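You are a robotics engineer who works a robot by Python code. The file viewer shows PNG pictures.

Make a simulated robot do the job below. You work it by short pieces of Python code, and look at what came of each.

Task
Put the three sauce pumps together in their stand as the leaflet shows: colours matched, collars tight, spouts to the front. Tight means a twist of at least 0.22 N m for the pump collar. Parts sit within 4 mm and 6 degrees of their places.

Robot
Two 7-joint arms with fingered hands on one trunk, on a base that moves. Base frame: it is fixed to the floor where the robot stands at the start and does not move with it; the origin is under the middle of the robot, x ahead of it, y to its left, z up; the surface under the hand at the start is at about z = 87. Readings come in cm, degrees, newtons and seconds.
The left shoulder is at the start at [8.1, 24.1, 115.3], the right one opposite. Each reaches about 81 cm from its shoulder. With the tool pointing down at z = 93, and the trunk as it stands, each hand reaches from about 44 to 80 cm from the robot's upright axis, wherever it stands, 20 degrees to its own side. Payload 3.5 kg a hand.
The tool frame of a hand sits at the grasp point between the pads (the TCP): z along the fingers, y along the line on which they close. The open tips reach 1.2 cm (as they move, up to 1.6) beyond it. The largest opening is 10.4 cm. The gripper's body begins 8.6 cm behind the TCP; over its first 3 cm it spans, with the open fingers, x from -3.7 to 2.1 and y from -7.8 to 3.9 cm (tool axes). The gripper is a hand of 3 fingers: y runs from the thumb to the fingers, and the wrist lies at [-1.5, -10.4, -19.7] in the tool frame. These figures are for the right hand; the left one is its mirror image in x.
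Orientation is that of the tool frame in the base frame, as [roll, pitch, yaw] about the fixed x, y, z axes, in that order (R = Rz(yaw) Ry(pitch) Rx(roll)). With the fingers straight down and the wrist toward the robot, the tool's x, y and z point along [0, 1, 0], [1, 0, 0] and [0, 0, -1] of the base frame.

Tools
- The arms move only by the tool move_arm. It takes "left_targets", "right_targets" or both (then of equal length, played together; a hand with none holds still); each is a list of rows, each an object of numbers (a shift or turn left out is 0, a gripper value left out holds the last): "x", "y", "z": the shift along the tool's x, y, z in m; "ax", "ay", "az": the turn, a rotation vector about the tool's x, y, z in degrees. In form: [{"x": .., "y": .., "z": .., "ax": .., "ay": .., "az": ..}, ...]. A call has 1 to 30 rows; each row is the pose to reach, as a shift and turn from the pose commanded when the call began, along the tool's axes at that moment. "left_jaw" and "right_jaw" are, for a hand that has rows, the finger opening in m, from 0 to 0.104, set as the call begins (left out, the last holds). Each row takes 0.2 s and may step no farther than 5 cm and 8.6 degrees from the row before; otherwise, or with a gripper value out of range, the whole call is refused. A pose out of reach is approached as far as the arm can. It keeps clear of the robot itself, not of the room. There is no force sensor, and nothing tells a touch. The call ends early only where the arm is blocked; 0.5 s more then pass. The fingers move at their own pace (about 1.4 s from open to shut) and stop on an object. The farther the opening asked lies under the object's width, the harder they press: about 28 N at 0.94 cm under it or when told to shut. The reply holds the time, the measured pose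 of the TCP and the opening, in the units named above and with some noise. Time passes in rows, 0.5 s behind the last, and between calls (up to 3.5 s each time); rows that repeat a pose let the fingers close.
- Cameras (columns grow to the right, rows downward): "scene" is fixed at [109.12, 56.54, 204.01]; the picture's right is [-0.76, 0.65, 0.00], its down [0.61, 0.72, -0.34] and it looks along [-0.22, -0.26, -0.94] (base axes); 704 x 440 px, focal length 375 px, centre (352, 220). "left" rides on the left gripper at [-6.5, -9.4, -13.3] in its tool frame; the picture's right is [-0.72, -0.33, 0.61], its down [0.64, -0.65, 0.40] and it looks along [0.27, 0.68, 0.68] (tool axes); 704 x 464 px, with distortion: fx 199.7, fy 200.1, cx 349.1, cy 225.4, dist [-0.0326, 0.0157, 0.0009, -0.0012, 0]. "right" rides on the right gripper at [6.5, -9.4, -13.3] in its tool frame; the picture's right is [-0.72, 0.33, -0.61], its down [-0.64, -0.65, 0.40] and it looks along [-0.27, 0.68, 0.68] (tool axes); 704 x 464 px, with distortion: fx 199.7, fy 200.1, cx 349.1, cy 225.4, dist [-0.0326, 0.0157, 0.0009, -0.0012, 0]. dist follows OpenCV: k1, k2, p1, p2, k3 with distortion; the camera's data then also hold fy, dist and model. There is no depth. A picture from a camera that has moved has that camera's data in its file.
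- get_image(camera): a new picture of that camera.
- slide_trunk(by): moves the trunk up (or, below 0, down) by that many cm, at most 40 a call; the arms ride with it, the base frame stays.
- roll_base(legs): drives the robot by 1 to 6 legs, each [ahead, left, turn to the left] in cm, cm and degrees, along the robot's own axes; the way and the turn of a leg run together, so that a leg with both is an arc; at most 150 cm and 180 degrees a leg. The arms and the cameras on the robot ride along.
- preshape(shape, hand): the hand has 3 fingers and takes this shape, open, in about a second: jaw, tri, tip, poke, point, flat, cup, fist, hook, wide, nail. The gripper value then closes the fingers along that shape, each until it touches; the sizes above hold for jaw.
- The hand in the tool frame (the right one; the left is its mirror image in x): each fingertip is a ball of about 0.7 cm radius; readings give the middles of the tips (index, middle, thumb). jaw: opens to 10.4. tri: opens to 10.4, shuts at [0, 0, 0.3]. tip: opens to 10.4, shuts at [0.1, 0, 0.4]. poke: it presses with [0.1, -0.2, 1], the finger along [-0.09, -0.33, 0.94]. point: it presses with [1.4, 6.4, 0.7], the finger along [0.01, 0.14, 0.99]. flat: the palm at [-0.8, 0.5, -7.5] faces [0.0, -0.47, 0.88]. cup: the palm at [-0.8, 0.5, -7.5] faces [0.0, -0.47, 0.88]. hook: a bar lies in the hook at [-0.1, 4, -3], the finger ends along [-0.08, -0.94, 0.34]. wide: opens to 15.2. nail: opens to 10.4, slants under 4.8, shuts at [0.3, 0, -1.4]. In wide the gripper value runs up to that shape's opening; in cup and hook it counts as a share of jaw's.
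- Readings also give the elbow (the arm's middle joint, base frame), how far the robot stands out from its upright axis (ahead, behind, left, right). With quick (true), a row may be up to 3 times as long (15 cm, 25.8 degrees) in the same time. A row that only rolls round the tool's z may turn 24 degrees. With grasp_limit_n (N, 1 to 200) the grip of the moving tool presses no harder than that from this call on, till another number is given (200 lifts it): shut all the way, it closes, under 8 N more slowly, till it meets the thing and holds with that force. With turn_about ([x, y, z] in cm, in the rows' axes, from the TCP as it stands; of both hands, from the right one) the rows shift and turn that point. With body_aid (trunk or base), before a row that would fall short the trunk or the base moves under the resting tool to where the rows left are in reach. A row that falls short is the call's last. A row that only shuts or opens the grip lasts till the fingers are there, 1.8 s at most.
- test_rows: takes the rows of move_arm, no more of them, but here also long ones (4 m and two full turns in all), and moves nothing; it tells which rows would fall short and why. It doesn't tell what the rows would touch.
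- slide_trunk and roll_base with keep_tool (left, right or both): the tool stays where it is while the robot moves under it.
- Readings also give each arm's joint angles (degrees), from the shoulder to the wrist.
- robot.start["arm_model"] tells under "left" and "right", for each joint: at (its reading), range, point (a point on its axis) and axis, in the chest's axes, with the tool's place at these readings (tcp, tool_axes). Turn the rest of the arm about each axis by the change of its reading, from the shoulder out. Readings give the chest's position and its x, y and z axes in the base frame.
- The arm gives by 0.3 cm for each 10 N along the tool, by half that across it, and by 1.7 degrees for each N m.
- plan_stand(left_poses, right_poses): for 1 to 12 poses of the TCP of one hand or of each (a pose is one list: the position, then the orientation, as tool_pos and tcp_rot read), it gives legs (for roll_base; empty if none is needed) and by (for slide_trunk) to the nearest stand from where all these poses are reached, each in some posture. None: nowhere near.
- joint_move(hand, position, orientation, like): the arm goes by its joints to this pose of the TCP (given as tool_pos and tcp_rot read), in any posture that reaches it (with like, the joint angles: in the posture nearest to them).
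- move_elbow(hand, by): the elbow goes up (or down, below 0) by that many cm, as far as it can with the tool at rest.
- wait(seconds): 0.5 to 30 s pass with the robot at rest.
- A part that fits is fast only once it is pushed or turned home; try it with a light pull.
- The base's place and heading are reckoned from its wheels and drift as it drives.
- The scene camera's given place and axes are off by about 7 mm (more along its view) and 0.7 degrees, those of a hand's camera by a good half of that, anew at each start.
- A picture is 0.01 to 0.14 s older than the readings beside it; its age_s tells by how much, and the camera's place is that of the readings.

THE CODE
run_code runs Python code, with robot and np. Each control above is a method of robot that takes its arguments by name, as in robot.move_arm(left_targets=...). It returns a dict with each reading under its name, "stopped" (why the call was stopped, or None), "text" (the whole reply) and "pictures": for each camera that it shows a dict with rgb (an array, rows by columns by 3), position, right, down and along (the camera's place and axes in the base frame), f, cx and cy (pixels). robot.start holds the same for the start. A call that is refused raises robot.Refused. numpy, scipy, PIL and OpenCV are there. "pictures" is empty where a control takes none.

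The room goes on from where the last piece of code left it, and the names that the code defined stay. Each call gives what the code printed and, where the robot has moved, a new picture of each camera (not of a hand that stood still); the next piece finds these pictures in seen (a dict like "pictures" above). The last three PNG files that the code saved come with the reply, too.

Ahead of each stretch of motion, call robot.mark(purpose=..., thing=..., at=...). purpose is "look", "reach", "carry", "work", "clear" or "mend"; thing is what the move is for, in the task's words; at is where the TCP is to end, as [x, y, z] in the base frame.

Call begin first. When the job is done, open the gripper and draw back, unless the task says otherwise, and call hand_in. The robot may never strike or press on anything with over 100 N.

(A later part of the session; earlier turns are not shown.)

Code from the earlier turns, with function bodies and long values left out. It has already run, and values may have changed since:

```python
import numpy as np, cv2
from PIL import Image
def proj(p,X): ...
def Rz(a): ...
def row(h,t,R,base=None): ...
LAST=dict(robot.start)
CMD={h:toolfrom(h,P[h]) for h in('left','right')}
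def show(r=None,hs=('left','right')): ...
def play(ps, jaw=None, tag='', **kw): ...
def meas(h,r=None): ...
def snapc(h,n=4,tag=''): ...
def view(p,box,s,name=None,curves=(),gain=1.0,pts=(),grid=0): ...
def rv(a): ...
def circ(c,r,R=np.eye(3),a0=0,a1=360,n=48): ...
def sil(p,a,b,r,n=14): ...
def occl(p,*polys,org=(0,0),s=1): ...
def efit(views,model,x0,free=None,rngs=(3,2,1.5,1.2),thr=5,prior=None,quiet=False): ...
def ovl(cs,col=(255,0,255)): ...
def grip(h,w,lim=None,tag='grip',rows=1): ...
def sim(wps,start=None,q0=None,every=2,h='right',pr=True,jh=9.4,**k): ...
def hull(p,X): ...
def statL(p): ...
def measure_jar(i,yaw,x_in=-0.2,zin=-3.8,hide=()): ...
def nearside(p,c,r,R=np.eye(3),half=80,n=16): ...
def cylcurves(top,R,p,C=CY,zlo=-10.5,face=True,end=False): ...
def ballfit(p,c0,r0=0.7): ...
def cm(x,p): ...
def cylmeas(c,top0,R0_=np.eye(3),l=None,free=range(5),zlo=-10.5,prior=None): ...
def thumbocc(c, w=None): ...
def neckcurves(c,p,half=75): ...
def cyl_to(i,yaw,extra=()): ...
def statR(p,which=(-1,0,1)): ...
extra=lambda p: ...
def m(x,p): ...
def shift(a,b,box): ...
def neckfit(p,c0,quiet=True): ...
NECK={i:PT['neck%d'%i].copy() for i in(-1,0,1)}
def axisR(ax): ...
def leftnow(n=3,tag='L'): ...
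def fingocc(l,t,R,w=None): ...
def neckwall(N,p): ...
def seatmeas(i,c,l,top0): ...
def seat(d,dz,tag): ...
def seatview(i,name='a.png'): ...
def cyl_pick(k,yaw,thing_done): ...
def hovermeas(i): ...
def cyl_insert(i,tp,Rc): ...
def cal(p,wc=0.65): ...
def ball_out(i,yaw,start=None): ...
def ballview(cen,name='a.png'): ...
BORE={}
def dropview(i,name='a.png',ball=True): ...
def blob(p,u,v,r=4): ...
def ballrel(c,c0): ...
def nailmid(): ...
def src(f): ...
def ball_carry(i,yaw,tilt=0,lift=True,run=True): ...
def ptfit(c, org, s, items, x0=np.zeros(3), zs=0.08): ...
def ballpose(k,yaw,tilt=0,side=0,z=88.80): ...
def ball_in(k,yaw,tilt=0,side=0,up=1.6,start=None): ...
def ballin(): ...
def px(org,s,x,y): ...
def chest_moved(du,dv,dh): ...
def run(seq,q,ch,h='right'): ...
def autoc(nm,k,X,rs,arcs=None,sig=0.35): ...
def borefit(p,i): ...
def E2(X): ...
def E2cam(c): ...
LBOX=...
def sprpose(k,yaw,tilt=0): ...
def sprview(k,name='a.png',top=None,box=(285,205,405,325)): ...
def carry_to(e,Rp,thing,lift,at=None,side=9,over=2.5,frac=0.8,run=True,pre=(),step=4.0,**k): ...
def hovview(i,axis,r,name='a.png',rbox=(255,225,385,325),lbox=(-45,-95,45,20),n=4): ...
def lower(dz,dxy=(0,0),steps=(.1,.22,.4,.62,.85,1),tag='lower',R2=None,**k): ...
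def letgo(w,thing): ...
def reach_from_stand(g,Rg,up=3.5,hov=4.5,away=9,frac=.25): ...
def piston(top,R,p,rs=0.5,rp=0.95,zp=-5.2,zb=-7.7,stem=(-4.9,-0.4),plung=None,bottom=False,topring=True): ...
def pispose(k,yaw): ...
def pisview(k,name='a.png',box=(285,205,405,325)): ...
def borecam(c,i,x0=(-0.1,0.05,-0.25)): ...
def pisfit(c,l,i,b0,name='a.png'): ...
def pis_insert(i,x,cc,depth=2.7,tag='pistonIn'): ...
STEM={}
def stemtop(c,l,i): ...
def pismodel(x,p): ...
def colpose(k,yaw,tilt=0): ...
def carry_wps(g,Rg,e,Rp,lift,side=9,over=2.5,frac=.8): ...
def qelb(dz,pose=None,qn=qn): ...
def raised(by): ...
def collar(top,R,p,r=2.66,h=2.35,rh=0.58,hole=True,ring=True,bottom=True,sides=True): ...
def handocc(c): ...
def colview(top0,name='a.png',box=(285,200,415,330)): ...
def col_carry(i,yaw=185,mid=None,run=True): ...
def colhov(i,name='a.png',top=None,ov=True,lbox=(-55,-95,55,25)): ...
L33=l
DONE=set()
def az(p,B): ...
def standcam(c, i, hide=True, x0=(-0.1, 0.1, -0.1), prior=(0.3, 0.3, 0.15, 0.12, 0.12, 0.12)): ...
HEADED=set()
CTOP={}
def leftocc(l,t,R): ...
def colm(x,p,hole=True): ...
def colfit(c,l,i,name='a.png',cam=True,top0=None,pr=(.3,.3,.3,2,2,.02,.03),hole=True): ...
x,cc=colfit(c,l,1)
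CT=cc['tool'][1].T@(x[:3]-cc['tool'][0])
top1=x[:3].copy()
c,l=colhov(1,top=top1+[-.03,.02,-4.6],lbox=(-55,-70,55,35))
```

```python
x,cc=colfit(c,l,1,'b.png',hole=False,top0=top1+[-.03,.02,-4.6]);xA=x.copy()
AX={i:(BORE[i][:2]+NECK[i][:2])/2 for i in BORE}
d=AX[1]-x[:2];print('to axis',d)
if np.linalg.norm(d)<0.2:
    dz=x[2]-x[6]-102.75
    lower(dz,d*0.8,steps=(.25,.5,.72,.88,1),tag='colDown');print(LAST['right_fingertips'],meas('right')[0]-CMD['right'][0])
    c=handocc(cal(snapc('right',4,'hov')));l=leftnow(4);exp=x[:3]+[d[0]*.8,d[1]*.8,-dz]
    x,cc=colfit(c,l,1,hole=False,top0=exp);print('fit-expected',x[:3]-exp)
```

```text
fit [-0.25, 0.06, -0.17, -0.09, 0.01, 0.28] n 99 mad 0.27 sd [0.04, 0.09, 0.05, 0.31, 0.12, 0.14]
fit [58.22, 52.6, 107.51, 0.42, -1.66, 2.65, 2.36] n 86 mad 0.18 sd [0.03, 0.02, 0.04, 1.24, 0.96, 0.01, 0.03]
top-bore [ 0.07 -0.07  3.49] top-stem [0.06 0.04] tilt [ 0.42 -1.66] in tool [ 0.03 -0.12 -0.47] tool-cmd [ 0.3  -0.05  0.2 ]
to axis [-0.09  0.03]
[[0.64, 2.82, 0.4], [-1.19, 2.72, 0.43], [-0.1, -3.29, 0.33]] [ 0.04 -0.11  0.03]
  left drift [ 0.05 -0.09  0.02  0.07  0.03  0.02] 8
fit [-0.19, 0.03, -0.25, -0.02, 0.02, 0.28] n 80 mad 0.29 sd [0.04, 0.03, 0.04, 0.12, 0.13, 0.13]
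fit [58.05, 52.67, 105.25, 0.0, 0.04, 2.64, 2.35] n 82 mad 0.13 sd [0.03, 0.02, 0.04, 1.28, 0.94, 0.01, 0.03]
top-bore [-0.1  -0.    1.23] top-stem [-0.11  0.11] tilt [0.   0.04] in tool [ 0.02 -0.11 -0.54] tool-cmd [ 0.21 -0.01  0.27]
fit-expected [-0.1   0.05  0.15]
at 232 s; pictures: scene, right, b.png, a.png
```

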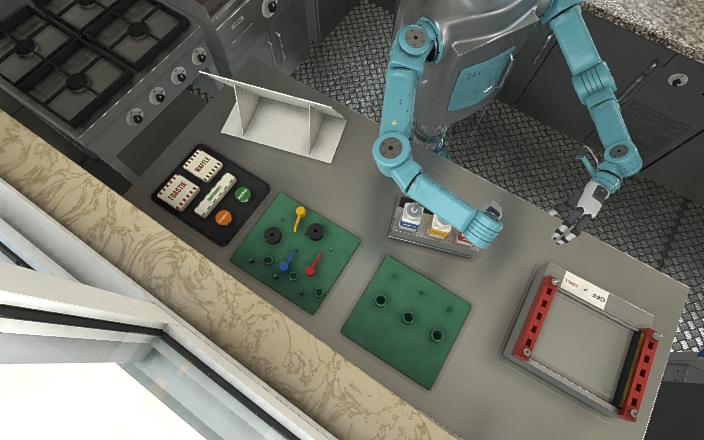

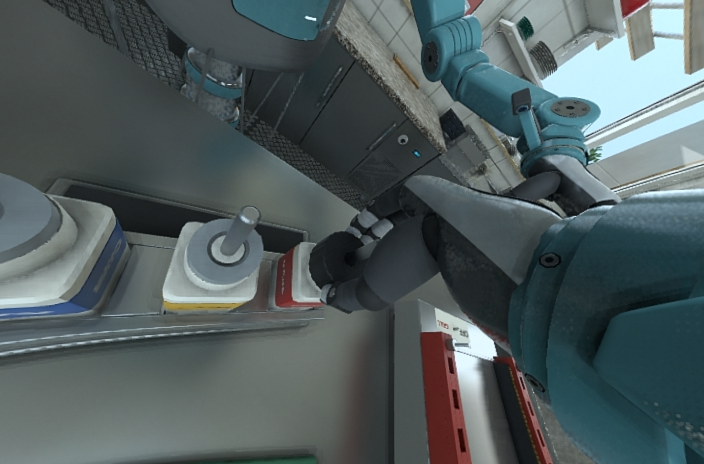

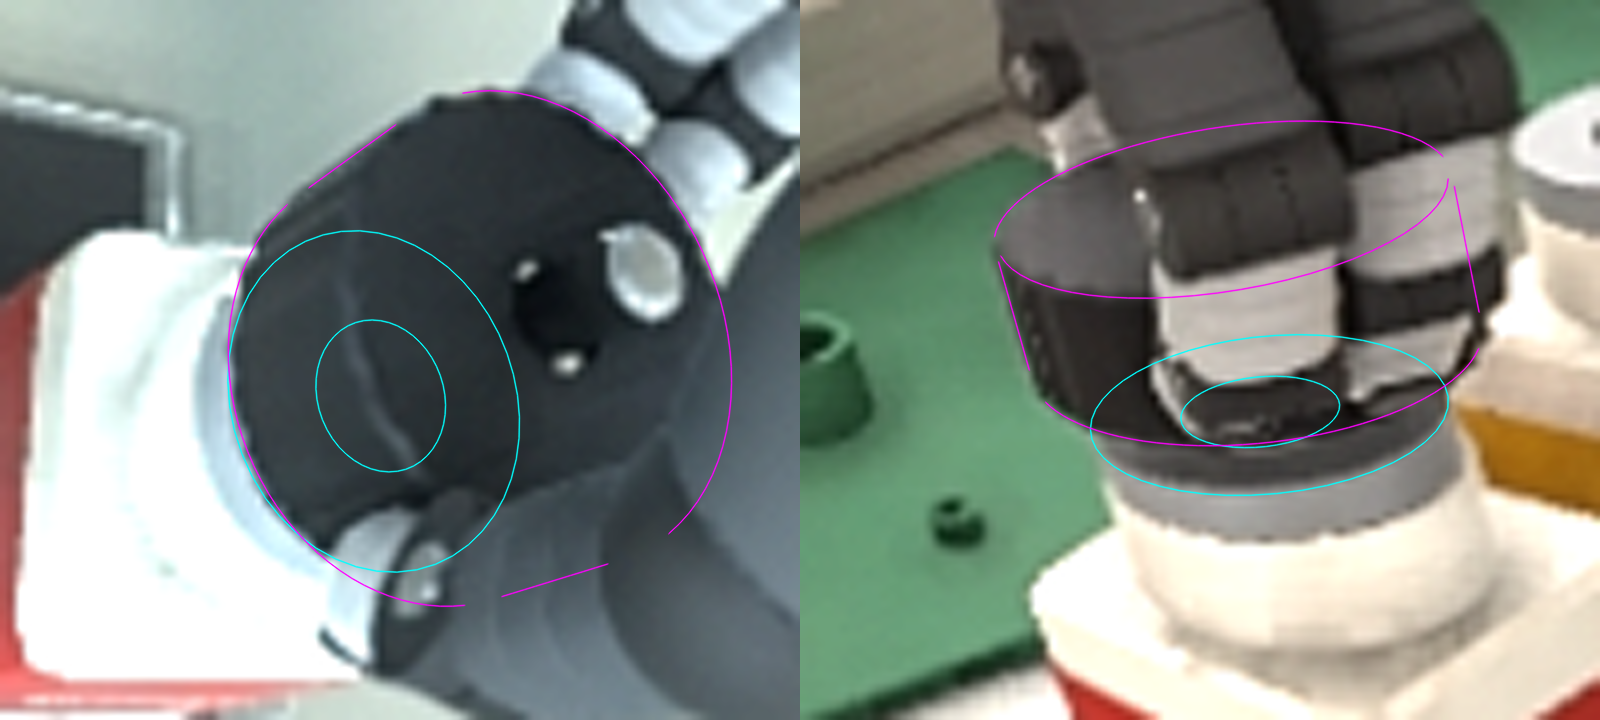

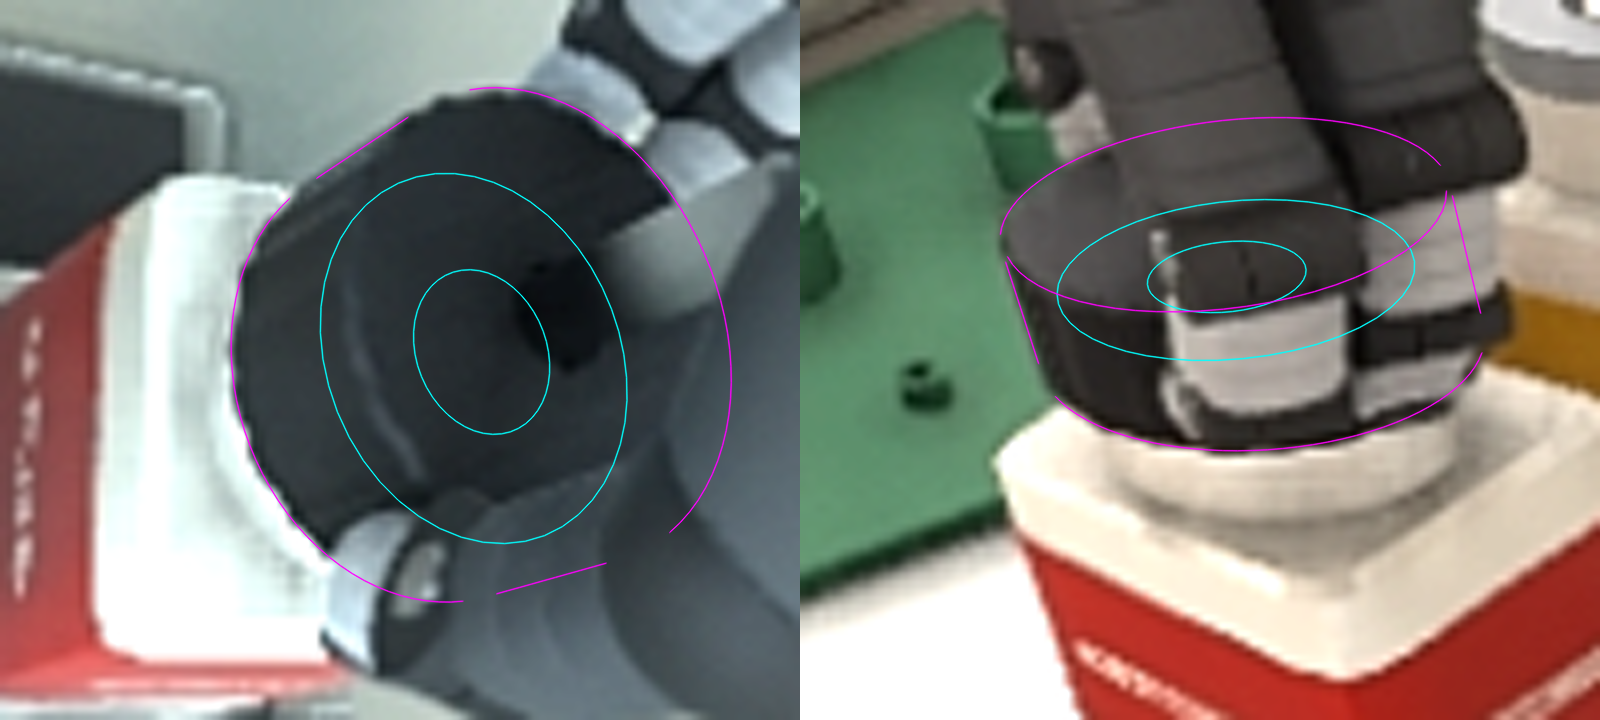

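```python
LBOX=LBOX[:8]
def shift(p0,p1,box,mode=cv2.MOTION_TRANSLATION,init=(0,0)):
    g=lambda a:cv2.GaussianBlur(cv2.cvtColor(a['rgb'],cv2.COLOR_RGB2GRAY).astype(np.float32),(0,0),0.7)
    x0,y0,x1,y1=box;A=g(p0)[y0:y1,x0:x1];W=np.float32([[1,0,x0+init[0]],[0,1,y0+init[1]]])
    try: cc_,W=cv2.findTransformECC(A,g(p1),W,mode,(3,80,1e-6),None,1)
    except Exception: return np.array([np.nan,np.nan]),0
    return (W[:,2]-[x0,y0]).round(2),round(cc_,3)
cA,lA=c,l
print('px per cm down',proj(l,x[:3]-[0,0,1])[0]-proj(l,x[:3])[0])
lower(0.4,(0.03,-0.02),steps=(.6,1),tag='colSeat');print(LAST['right_fingertips'],meas('right')[0]-CMD['right'][0])
c=handocc(cal(snapc('right',4,'hov')));l=leftnow(4)
u=proj(lA,x[:3])[0].round().astype(int);print(u)
print('collar edge',shift(lA,l,(u[0]-30,u[1]-4,u[0]-12,u[1]+24)),'knuckles',shift(lA,l,(u[0]-6,u[1]-16,u[0]+36,u[1]+12)),'jar',shift(lA,l,(530,285,570,322)),'bg',shift(lA,l,(410,238,470,265)))
print('collar in right cam',shift(cA,c,(305,232,340,285)),'yellow flange',shift(cA,c,(180,200,268,290)))
exp=x[:3]+[0.03,-.02,-.4];x,cc=colfit(c,l,1,hole=False,top0=exp);print('fit-expected',x[:3]-exp)
```

```text
px per cm down [2.   7.07]
[[0.64, 2.82, 0.4], [-1.19, 2.72, 0.43], [-0.1, -3.29, 0.33]] [-0.04 -0.19  0.53]
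  left drift [ 0.01 -0.06  0.06  0.02  0.04  0.  ] 7
[509 235]
collar edge (array([-0.29, -0.07]), 0.998) knuckles (array([-0.16,  0.54]), 0.995) jar (array([-0.44, -0.18]), 0.998) bg (array([ 0.04, -0.  ]), 0.996)
collar in right cam (array([ 0.26, -0.13]), 0.998) yellow flange (array([ 0.67, -0.73]), 0.994)
fit [-0.21, 0.06, -0.34, -0.04, 0.01, 0.43] n 84 mad 0.19 sd [0.03, 0.04, 0.03, 0.14, 0.12, 0.13]
fit [58.15, 52.66, 105.21, 0.23, 0.08, 2.67, 2.35] n 83 mad 0.1 sd [0.03, 0.02, 0.04, 1.35, 0.83, 0.01, 0.03]
top-bore [ 0.   -0.    1.19] top-stem [-0.01  0.1 ] tilt [0.23 0.08] in tool [ 0.01 -0.16 -0.66] tool-cmd [ 0.23 -0.01  0.51]
fit-expected [0.07 0.02 0.36]
at 232 s; pictures: scene, a.png
```

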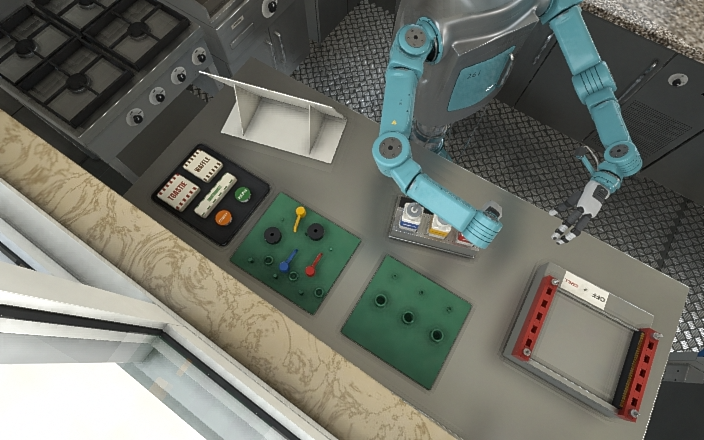

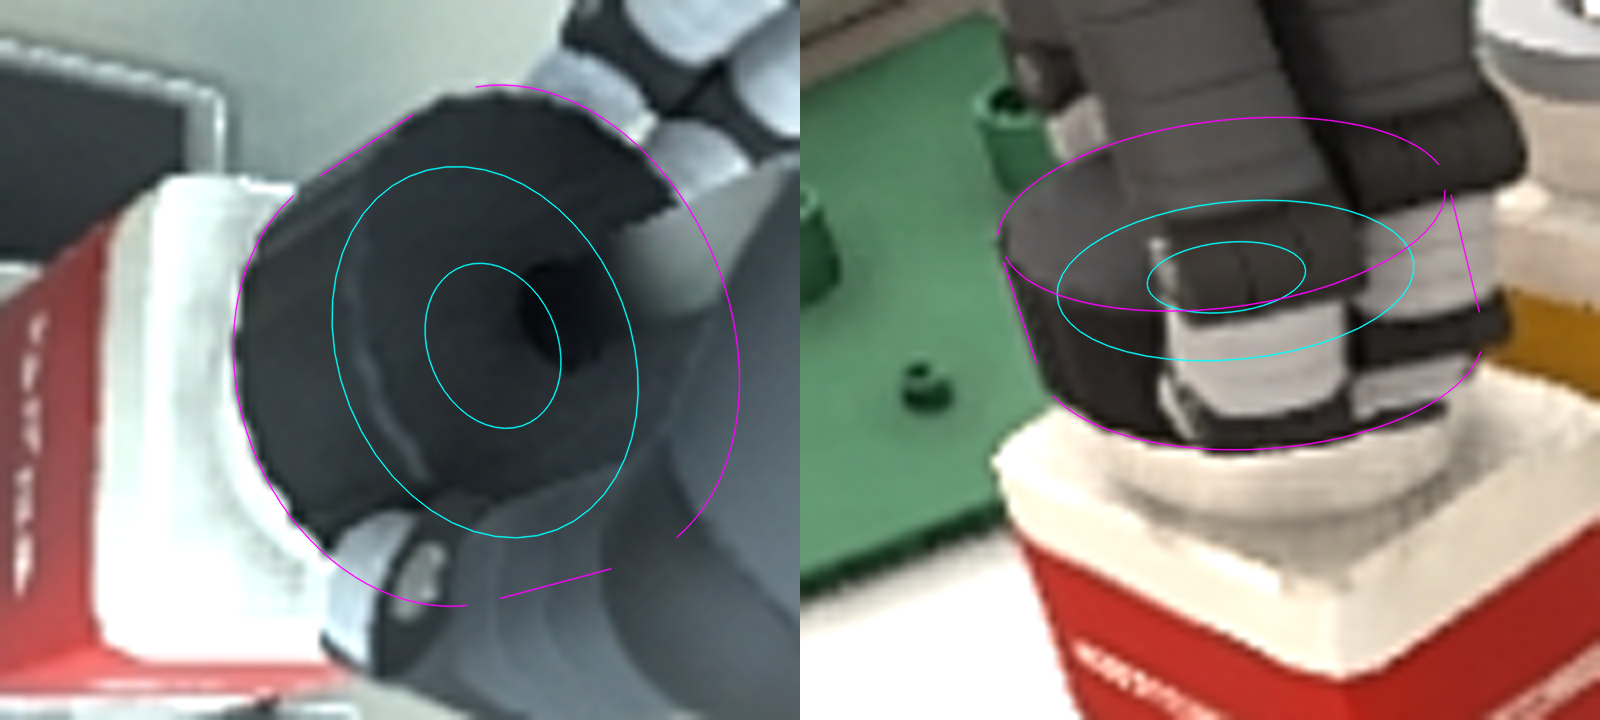

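```python
def yawof(R): return np.degrees(np.arctan2(R[1,1],R[0,1]))
def stroke(y0,y1,step=12,dz=0,ct=None,tag='screw',ease=True,**k):
    t,R=CMD['right'];ct=np.zeros(3) if ct is None else np.r_[ct[:2],0];cen=t+R@ct
    n=int(np.ceil(abs(y1-y0)/step-1e-6))+(1 if ease else 0);v=np.ones(n)
    if ease: v[0]=v[-1]=.5
    s=np.cumsum(v)/v.sum();ps=[]
    for f in s:
        Rn=Rz((y1-y0)*f)@R;ps.append((cen-Rn@ct+[0,0,dz*f],Rn))
    return ps
def jarmove(l0,l1,i=1):
    bx={1:(528,284,572,322),0:(590,232,628,282),-1:(640,200,690,245)}[i]
    return dict(jar=shift(l0,l1,bx)[0],stand=shift(l0,l1,(548,325,600,375))[0],standR=shift(l0,l1,(664,250,703,295))[0],bg=shift(l0,l1,(410,238,470,265))[0])
def colnow(i,top0,name='a.png'):
    c=handocc(cal(snapc('right',4,'hov')));l=leftnow(4);x,cc=colfit(c,l,i,name,hole=False,top0=top0);return x,cc,l
lB=l;xB=x.copy();q0=LAST['right_joint angles']
ps=stroke(185,35,12,ct=np.array([0.0,-0.15,0]))
r=robot.test_rows(right_targets=[row('right',*p) for p in ps]);print(r['text'].split('\n')[0]);sim(ps,blend=0,pr=False,jh=15.4)
robot.mark(purpose='work',thing='pump collar',at=[float(a) for a in ps[-1][0]])
try: r=play({'right':ps},tag='screw1')
except robot.Refused as e:
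    print('refused',e);ps=stroke(185,35,8.4,ct=np.array([0.0,-0.15,0]));r=play({'right':ps},tag='screw1')
show(hs=['right']);print(LAST['right_fingertips'],meas('right')[0]-CMD['right'][0],yawof(meas('right')[1]),yawof(CMD['right'][1]))
x,cc,l=colnow(1,xB[:3]-[0,0,.15]);print(jarmove(lB,l))
```

```text
every row is in reach
rows 21 max err 0.0 min leaf 11.1 min jars 8.2 min margin 10.0 q end [  80.   45.  -76.  109.   45. -105.  100.]
t 235.4 stopped: None
  right [58.13, 52.61, 104.38] [179.9, -0.4, 125.4] w 4.46 q [81.2, 46.0, -77.1, 110.4, 45.4, -104.7, 100.2] elbow [70.98, 25.86, 121.65] | cmd [ 58.03  52.77 104.04]
[[0.64, 2.82, 0.4], [-1.19, 2.72, 0.43], [-0.1, -3.29, 0.33]] [ 0.1  -0.16  0.34] 35.39930187326137 35.00000000000262
  left drift [ 0.02 -0.05  0.04  0.04  0.03 -0.01] 6
fit [-0.4, -0.12, -0.12, -0.08, -0.01, 0.41] n 91 mad 0.17 sd [0.12, 0.07, 0.11, 0.23, 0.11, 0.17]
fit [58.24, 52.7, 104.98, -1.6, 0.12, 2.64, 2.35] n 118 mad 0.13 sd [0.05, 0.03, 0.04, 0.92, 0.8, 0.03, 0.03]
top-bore [0.09 0.03 0.96] top-stem [0.08 0.14] tilt [-1.6   0.12] in tool [ 0.07 -0.18 -0.7 ] tool-cmd [ 0.39 -0.02  0.24]
{'jar': array([0.17, 0.07]), 'stand': array([0.23, 0.11]), 'standR': array([0.36, 0.04]), 'bg': array([ 0.02, -0.04])}
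at 235 s; pictures: scene, right, a.png
```

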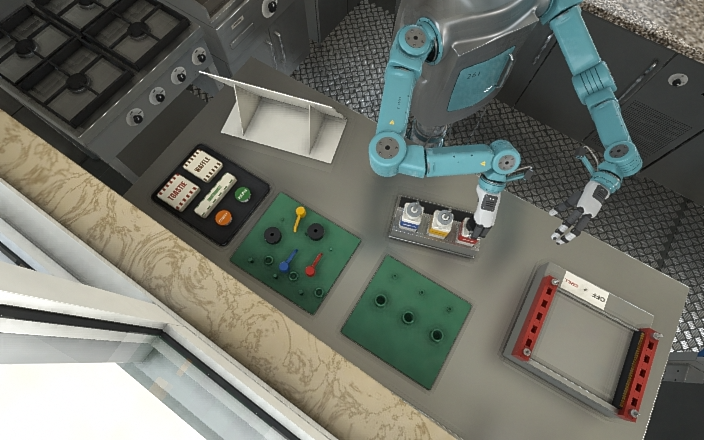

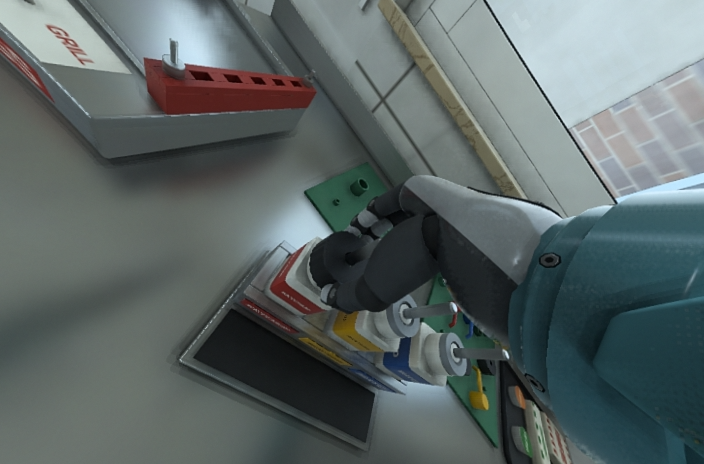

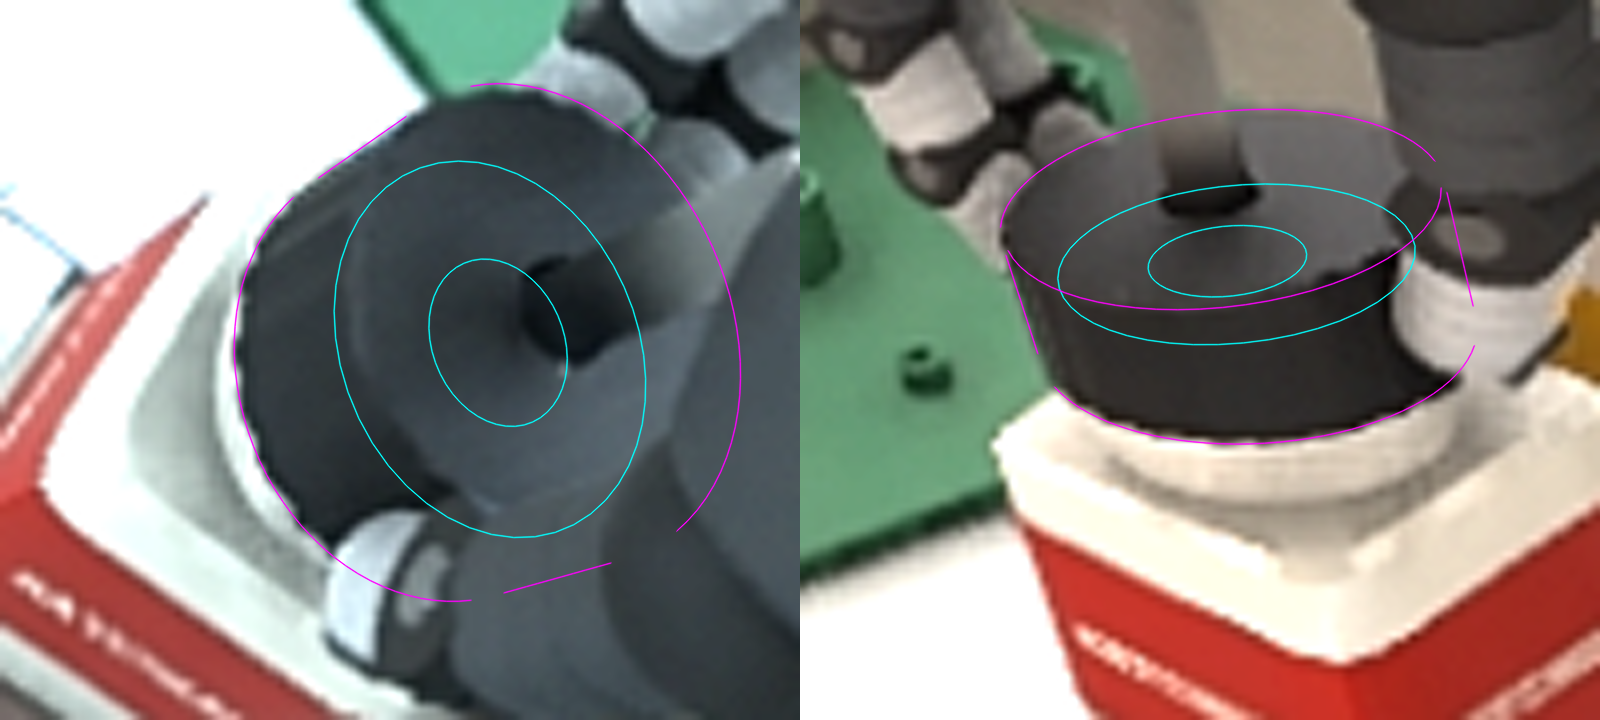

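```python
CTR=np.array([0.0,-0.12,0])
def rewind(y1=190,w=6.8,dz=0,dxy=(0,0)):
    t,R=CMD['right'];y0=yawof(R)%360;ps=stroke(y0,y1,21,ct=CTR,dz=dz);n=len(ps)
    ps=[(p[0]+np.r_[dxy,0]*(j+1)/n,p[1]) for j,p in enumerate(ps)]
    return play({'right':[(t,R)]+ps},{'right':w},'rewind')
def turn(y1,lim,dz=0,step=16,regrip=True):
    if regrip: grip('right',0,lim);print('grip',LAST['right_grip_width'],LAST['right_fingertips'])
    y0=yawof(CMD['right'][1])%360;r=play({'right':stroke(y0,y1,step,ct=CTR,dz=dz)},tag='screw')
    print('end ',LAST['right_grip_width'],LAST['right_fingertips'],meas('right')[0]-CMD['right'][0],round(yawof(meas('right')[1])-yawof(CMD['right'][1]),2));return r
def colz(l,l0,x0,i):
    # sinking of the collar between two left pictures, from its lower front edge
    f=lambda l:efit([l],lambda x,p:[circ(np.r_[x0[:2],x[0]-2.35],2.64,a0=az(p,x0[:3])-45,a1=az(p,x0[:3])+35,n=50)],[x0[2]-.1],rngs=(3,2,1.5),quiet=True)[0]
    l={k:v for k,v in l.items() if k!='occ'};l0={k:v for k,v in l0.items() if k!='occ'};return f(l),f(l0)
lC=l;xC=x.copy();print('z after/before first stroke',colz(lC,lB,xC,1))
robot.mark(purpose='work',thing='pump collar',at=[float(a) for a in CMD['right'][0]])
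rewind(190,dz=-0.05);show(hs=['right']);l1=leftnow(3);print('z after release',colz(l1,lC,xC,1))
turn(30,4.5,dz=-0.2)
x,cc,l=colnow(1,xC[:3]-[0,0,.2]);print(jarmove(lC,l),'z',colz(l,lC,xC,1))
```

```text
z after/before first stroke (np.float64(104.96045838162873), np.float64(105.07097054320586))
t 238.9 stopped: None
  right [57.76, 52.49, 103.92] [179.8, 0.3, -79.9] w 6.68 q [82.4, 41.7, -71.3, 63.1, 114.3, -94.6, -88.4] elbow [69.15, 27.84, 121.81] | cmd [ 57.81  52.68 103.99]
  left drift [ 0.01 -0.03  0.03  0.03  0.03  0.  ] 7
z after release (np.float64(105.00750410473216), np.float64(104.96045838162873))
grip 4.66 [[0.52, 2.87, 0.44], [-1.08, 2.76, 0.41], [-0.03, -3.41, 0.34]]
end  4.63 [[0.69, 2.97, 0.4], [-1.08, 2.76, 0.41], [-0.03, -3.41, 0.34]] [ 0.03 -0.02  0.15] -0.0
  left drift [ 0.02 -0.03  0.01  0.02  0.03  0.  ] 7
fit [-0.39, -0.19, -0.05, -0.05, -0.02, 0.69] n 50 mad 0.15 sd [0.15, 0.15, 0.12, 0.16, 0.12, 0.36]
fit [58.23, 52.69, 104.87, -1.56, 0.23, 2.64, 2.34] n 107 mad 0.16 sd [0.06, 0.03, 0.04, 1.14, 0.85, 0.02, 0.03]
top-bore [0.08 0.03 0.85] top-stem [0.07 0.13] tilt [-1.56  0.23] in tool [ 0.01 -0.2  -1.01] tool-cmd [0.37 0.02 0.07]
{'jar': array([-0.22, -0.48]), 'stand': array([ 0.28, -0.19]), 'standR': array([ 0.35, -0.15]), 'bg': array([ 0.06, -0.09])} z (np.float64(104.84692108444395), np.float64(104.96045838162873))
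at 243 s; pictures: scene, right, a.png
```

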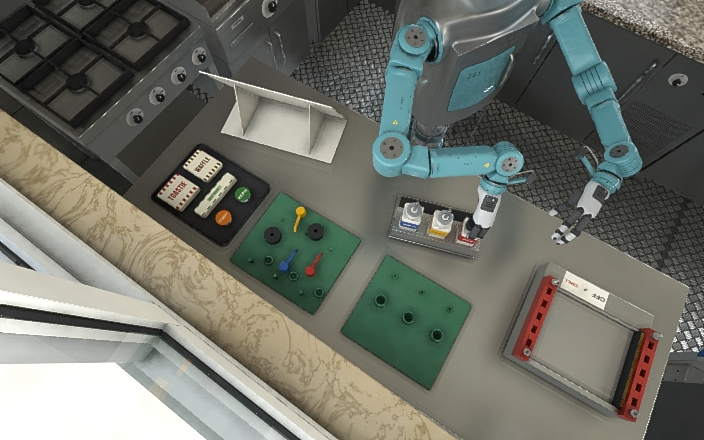

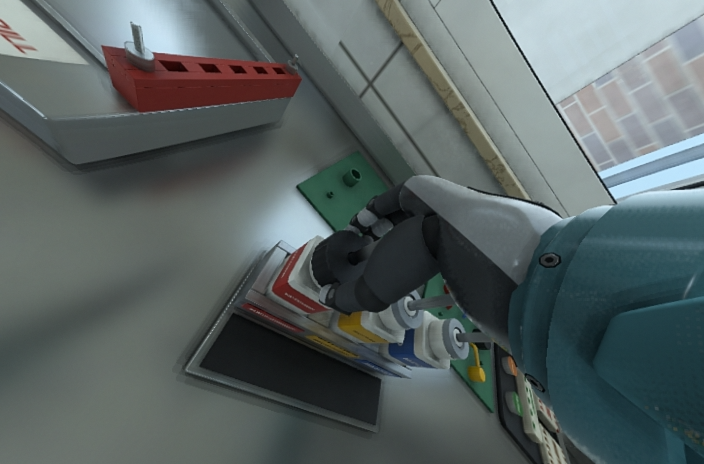

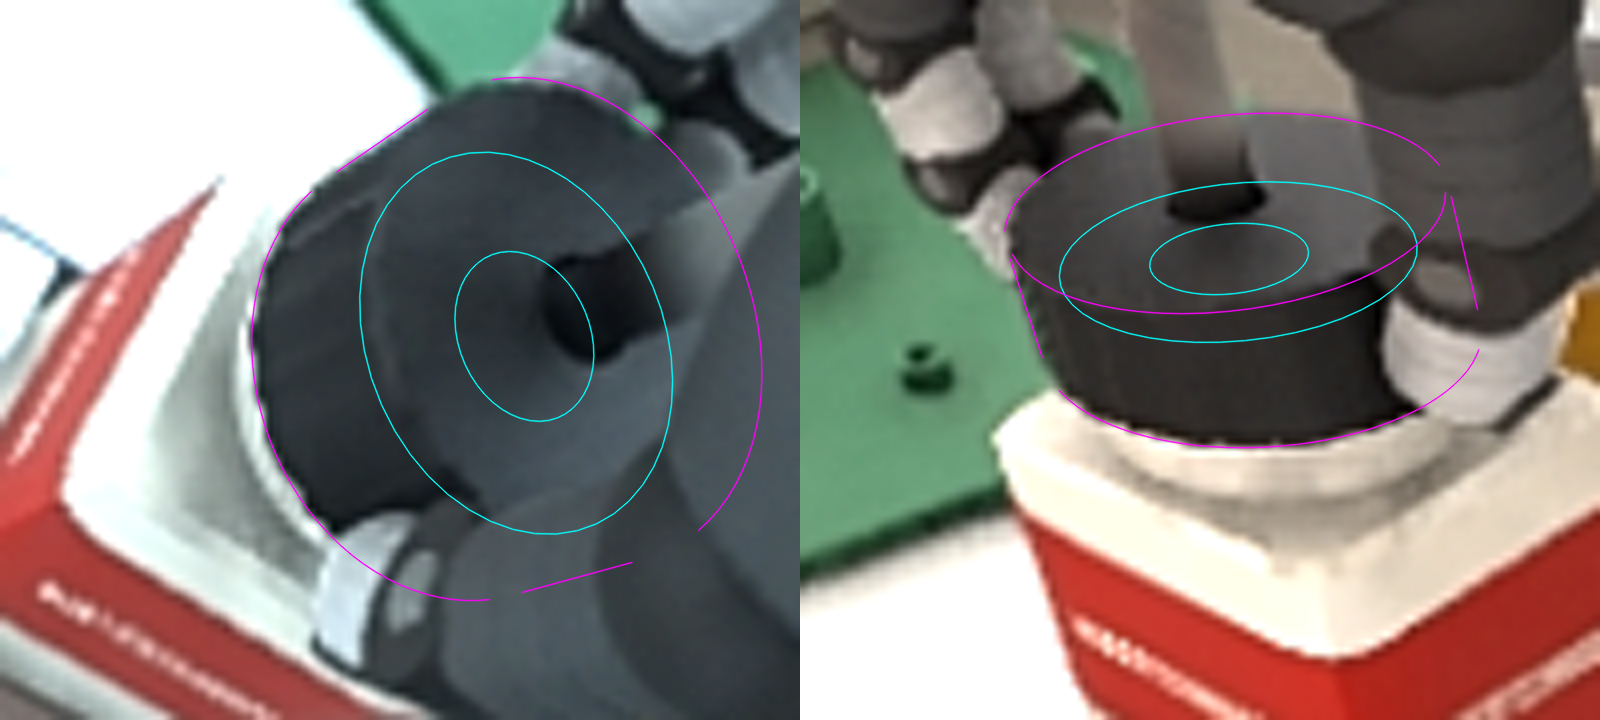

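```python
JBOX={1:(528,284,572,322),0:(585,228,626,284),-1:(640,196,690,247)}
def sunk(l,l0,x0,i):
    z1,z0=colz(l,l0,x0,i);s=shift(l0,l,JBOX[i])[0];k=proj(l,x0[:3]-[0,0,3])[0]-proj(l,x0[:3]-[0,0,2])[0]
    return round(z0-z1-(s@k)/(k@k),3)
lD=l;xD=x.copy();print('second stroke sank',sunk(lD,lC,xC,1))
rewind(190,dz=0.15)
turn(30,4.5,dz=-0.17)
x,cc,l=colnow(1,xD[:3]-[0,0,.17]);print(jarmove(lD,l),'sank',sunk(l,lD,xD,1))
```

```text
second stroke sank 0.189
grip 4.89 [[0.63, 2.99, 0.41], [-1.01, 2.96, 0.4], [-0.02, -3.36, 0.28]]
end  4.72 [[0.6, 2.89, 0.42], [-1.11, 2.9, 0.38], [0.13, -3.37, 0.27]] [ 0.   -0.24  0.24] -0.2
  left drift [ 0.01 -0.03  0.02  0.04  0.01 -0.01] 7
fit [-0.37, -0.31, -0.04, -0.05, -0.02, 0.88] n 50 mad 0.12 sd [0.15, 0.15, 0.13, 0.16, 0.12, 0.33]
fit [58.17, 52.71, 104.72, -3.39, 0.24, 2.63, 2.22] n 99 mad 0.15 sd [0.07, 0.03, 0.05, 1.76, 0.88, 0.02, 0.09]
top-bore [0.02 0.04 0.7 ] top-stem [0.01 0.15] tilt [-3.39  0.24] in tool [ 0.01 -0.24 -0.87] tool-cmd [0.35 0.07 0.08]
{'jar': array([-0.16, -0.23]), 'stand': array([-0.  ,  0.06]), 'standR': array([-0.1 ,  0.01]), 'bg': array([0.04, 0.09])} sank 0.128
at 251 s; pictures: scene, a.png
```

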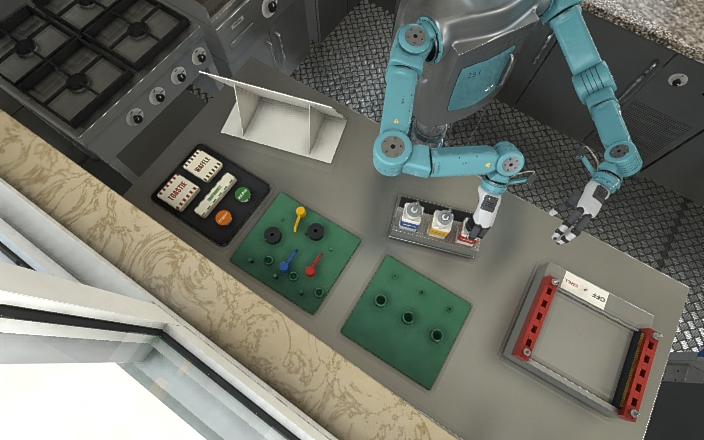

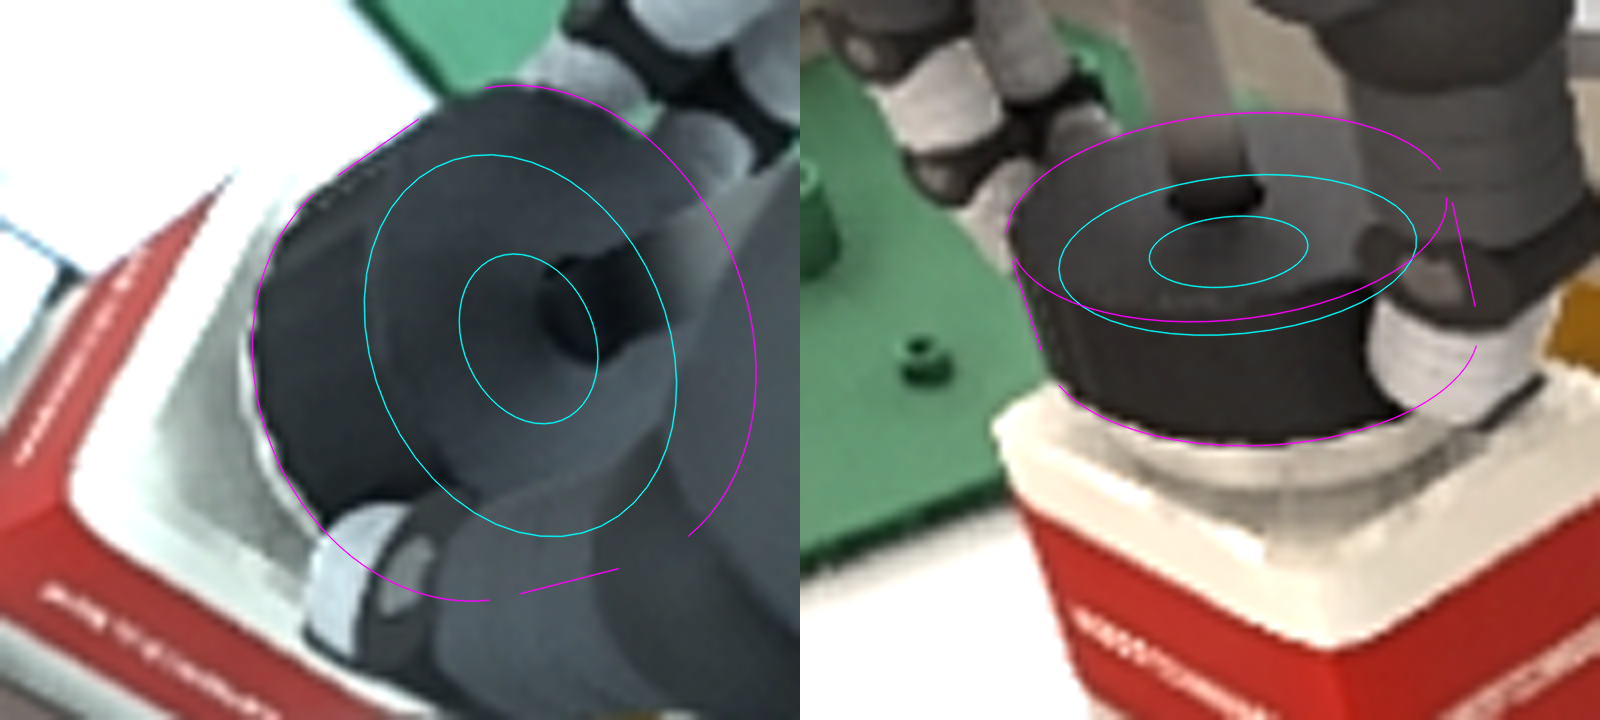

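```python
def ribs(a,b,name='b.png'):
    f=lambda p:view({'rgb':np.clip(255*(p['rgb']/255.)**0.55,0,255).astype(np.uint8)},(304,224,376,296),10,None,[],1.3)
    Image.fromarray(np.hstack([f(a),f(b)])).save(name)
lE=l;xE=x.copy()
rewind(190,dz=0.08);grip('right',0,4.5);print('grip',LAST['right_grip_width'],LAST['right_fingertips']);a=snapc('right',8)
turn(30,4.5,dz=-0.16,regrip=False);b=snapc('right',8);ribs(a,b)
x,cc,l=colnow(1,xE[:3]-[0,0,.15]);print(jarmove(lE,l),'sank',sunk(l,lE,xE,1))
```

```text
grip 4.7 [[0.59, 2.86, 0.45], [-1.09, 2.93, 0.39], [0.04, -3.37, 0.32]]
end  4.63 [[0.59, 2.86, 0.45], [-1.09, 2.93, 0.39], [0.16, -3.41, 0.36]] [ 0.26 -0.15  0.14] -0.0
  left drift [ 0.04 -0.05 -0.    0.02  0.01 -0.  ] 7
fit [-0.41, -0.2, -0.07, -0.03, -0.01, 0.81] n 50 mad 0.13 sd [0.14, 0.14, 0.11, 0.14, 0.12, 0.34]
fit [58.4, 52.68, 104.62, -1.15, 0.47, 2.63, 2.34] n 103 mad 0.14 sd [0.05, 0.03, 0.04, 1.06, 0.91, 0.02, 0.04]
top-bore [0.25 0.01 0.59] top-stem [0.24 0.12] tilt [-1.15  0.47] in tool [-0.03 -0.11 -0.83] tool-cmd [ 0.45 -0.    0.1 ]
{'jar': array([-0.14, -0.4 ]), 'stand': array([-0.17,  0.2 ]), 'standR': array([-0.03,  0.12]), 'bg': array([-0.13,  0.06])} sank 0.089
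at 258 s; pictures: scene, b.png, a.png
```

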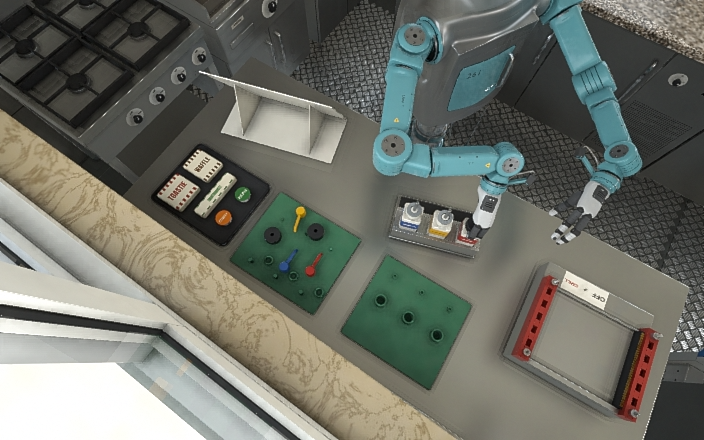

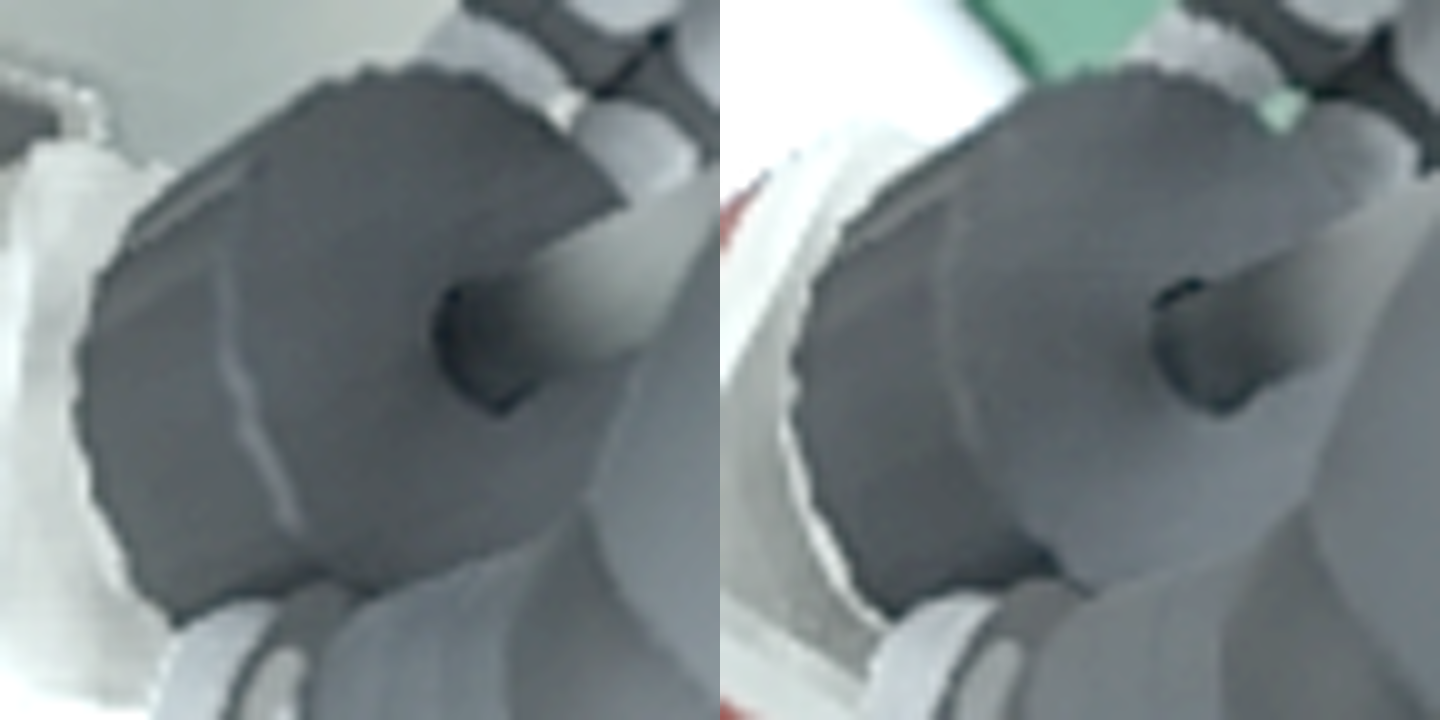

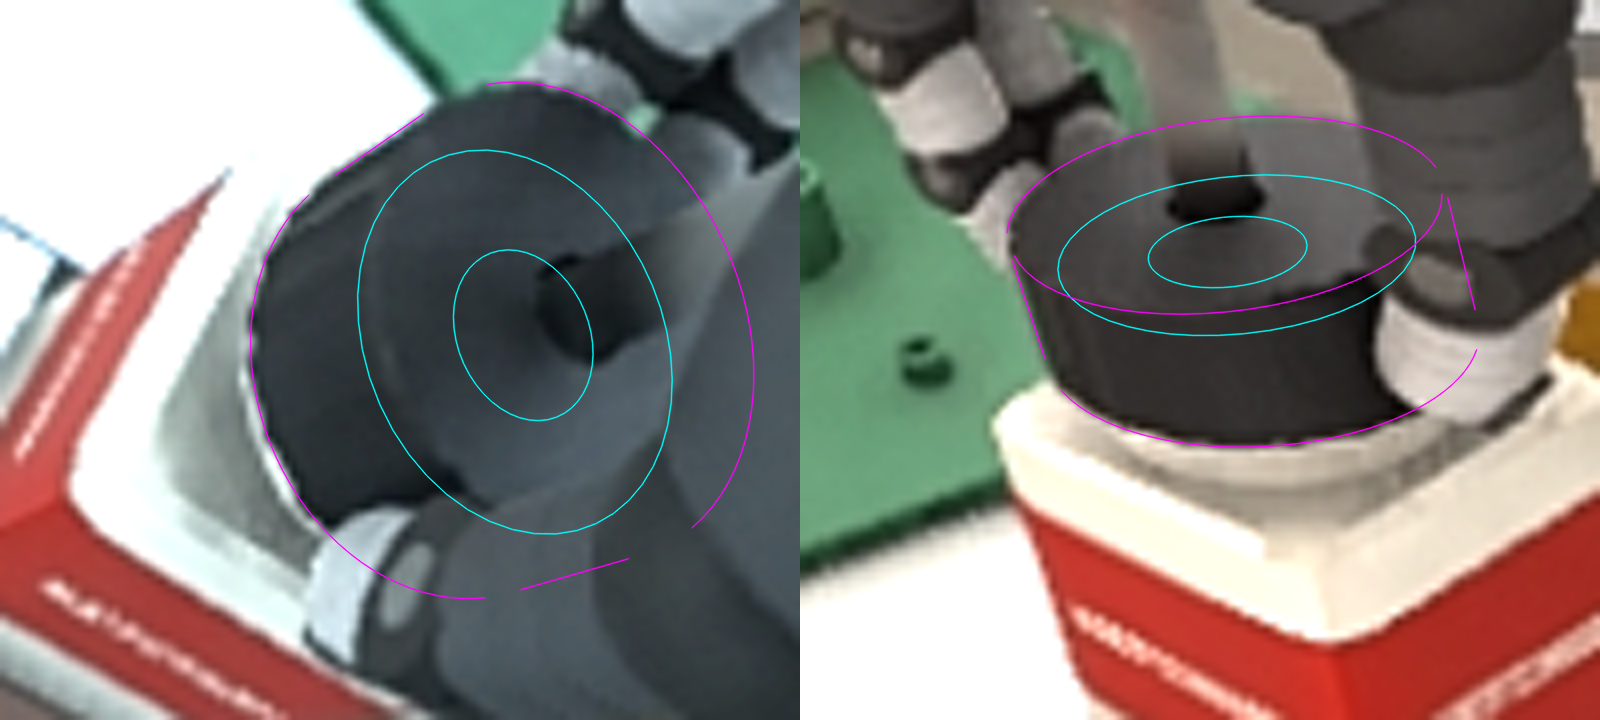

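```python
lF=l;xF=x.copy()
grip('right',6.8,tag='open');print(LAST['right_fingertips'],meas('right')[0]-CMD['right'][0])
lG=leftnow(6);print('vs held',jarmove(lF,lG),sunk(lG,lF,xF,1));print('vs before collar',jarmove(L33,lG))
x,cc,l=colnow(1,xF[:3])
A=[view(p,(480,215,580,335),4,None,[],1.3) for p in(L33,lC,lF,lG)];Image.fromarray(np.hstack(A)).save('b.png')
```

```text
[[0.57, 4.05, 0.37], [-1.06, 4.0, 0.41], [0.0, -4.23, 0.29]] [ 0.24 -0.15  0.15]
  left drift [ 0.02 -0.03  0.01  0.02  0.02 -0.  ] 6
vs held {'jar': array([-0.11,  0.59]), 'stand': array([ 0.08, -0.08]), 'standR': array([ 0.01, -0.01]), 'bg': array([ 0.06, -0.03])} 0.047
vs before collar {'jar': array([-1.28, -0.14]), 'stand': array([-0.04, -0.14]), 'standR': array([-0.08, -0.06]), 'bg': array([-0.09,  0.02])}
  left drift [ 0.02 -0.03  0.01  0.02  0.02 -0.  ] 6
fit [-0.4, -0.2, -0.07, -0.03, -0.01, 0.76] n 49 mad 0.14 sd [0.14, 0.14, 0.11, 0.14, 0.11, 0.33]
fit [58.33, 52.75, 104.6, -1.11, 0.62, 2.64, 2.37] n 116 mad 0.2 sd [0.06, 0.03, 0.05, 1.01, 0.89, 0.02, 0.05]
top-bore [0.18 0.08 0.58] top-stem [0.17 0.19] tilt [-1.11  0.62] in tool [ 0.05 -0.14 -0.81] tool-cmd [0.44 0.01 0.1 ]
at 260 s; pictures: scene, right, a.png, b.png
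```

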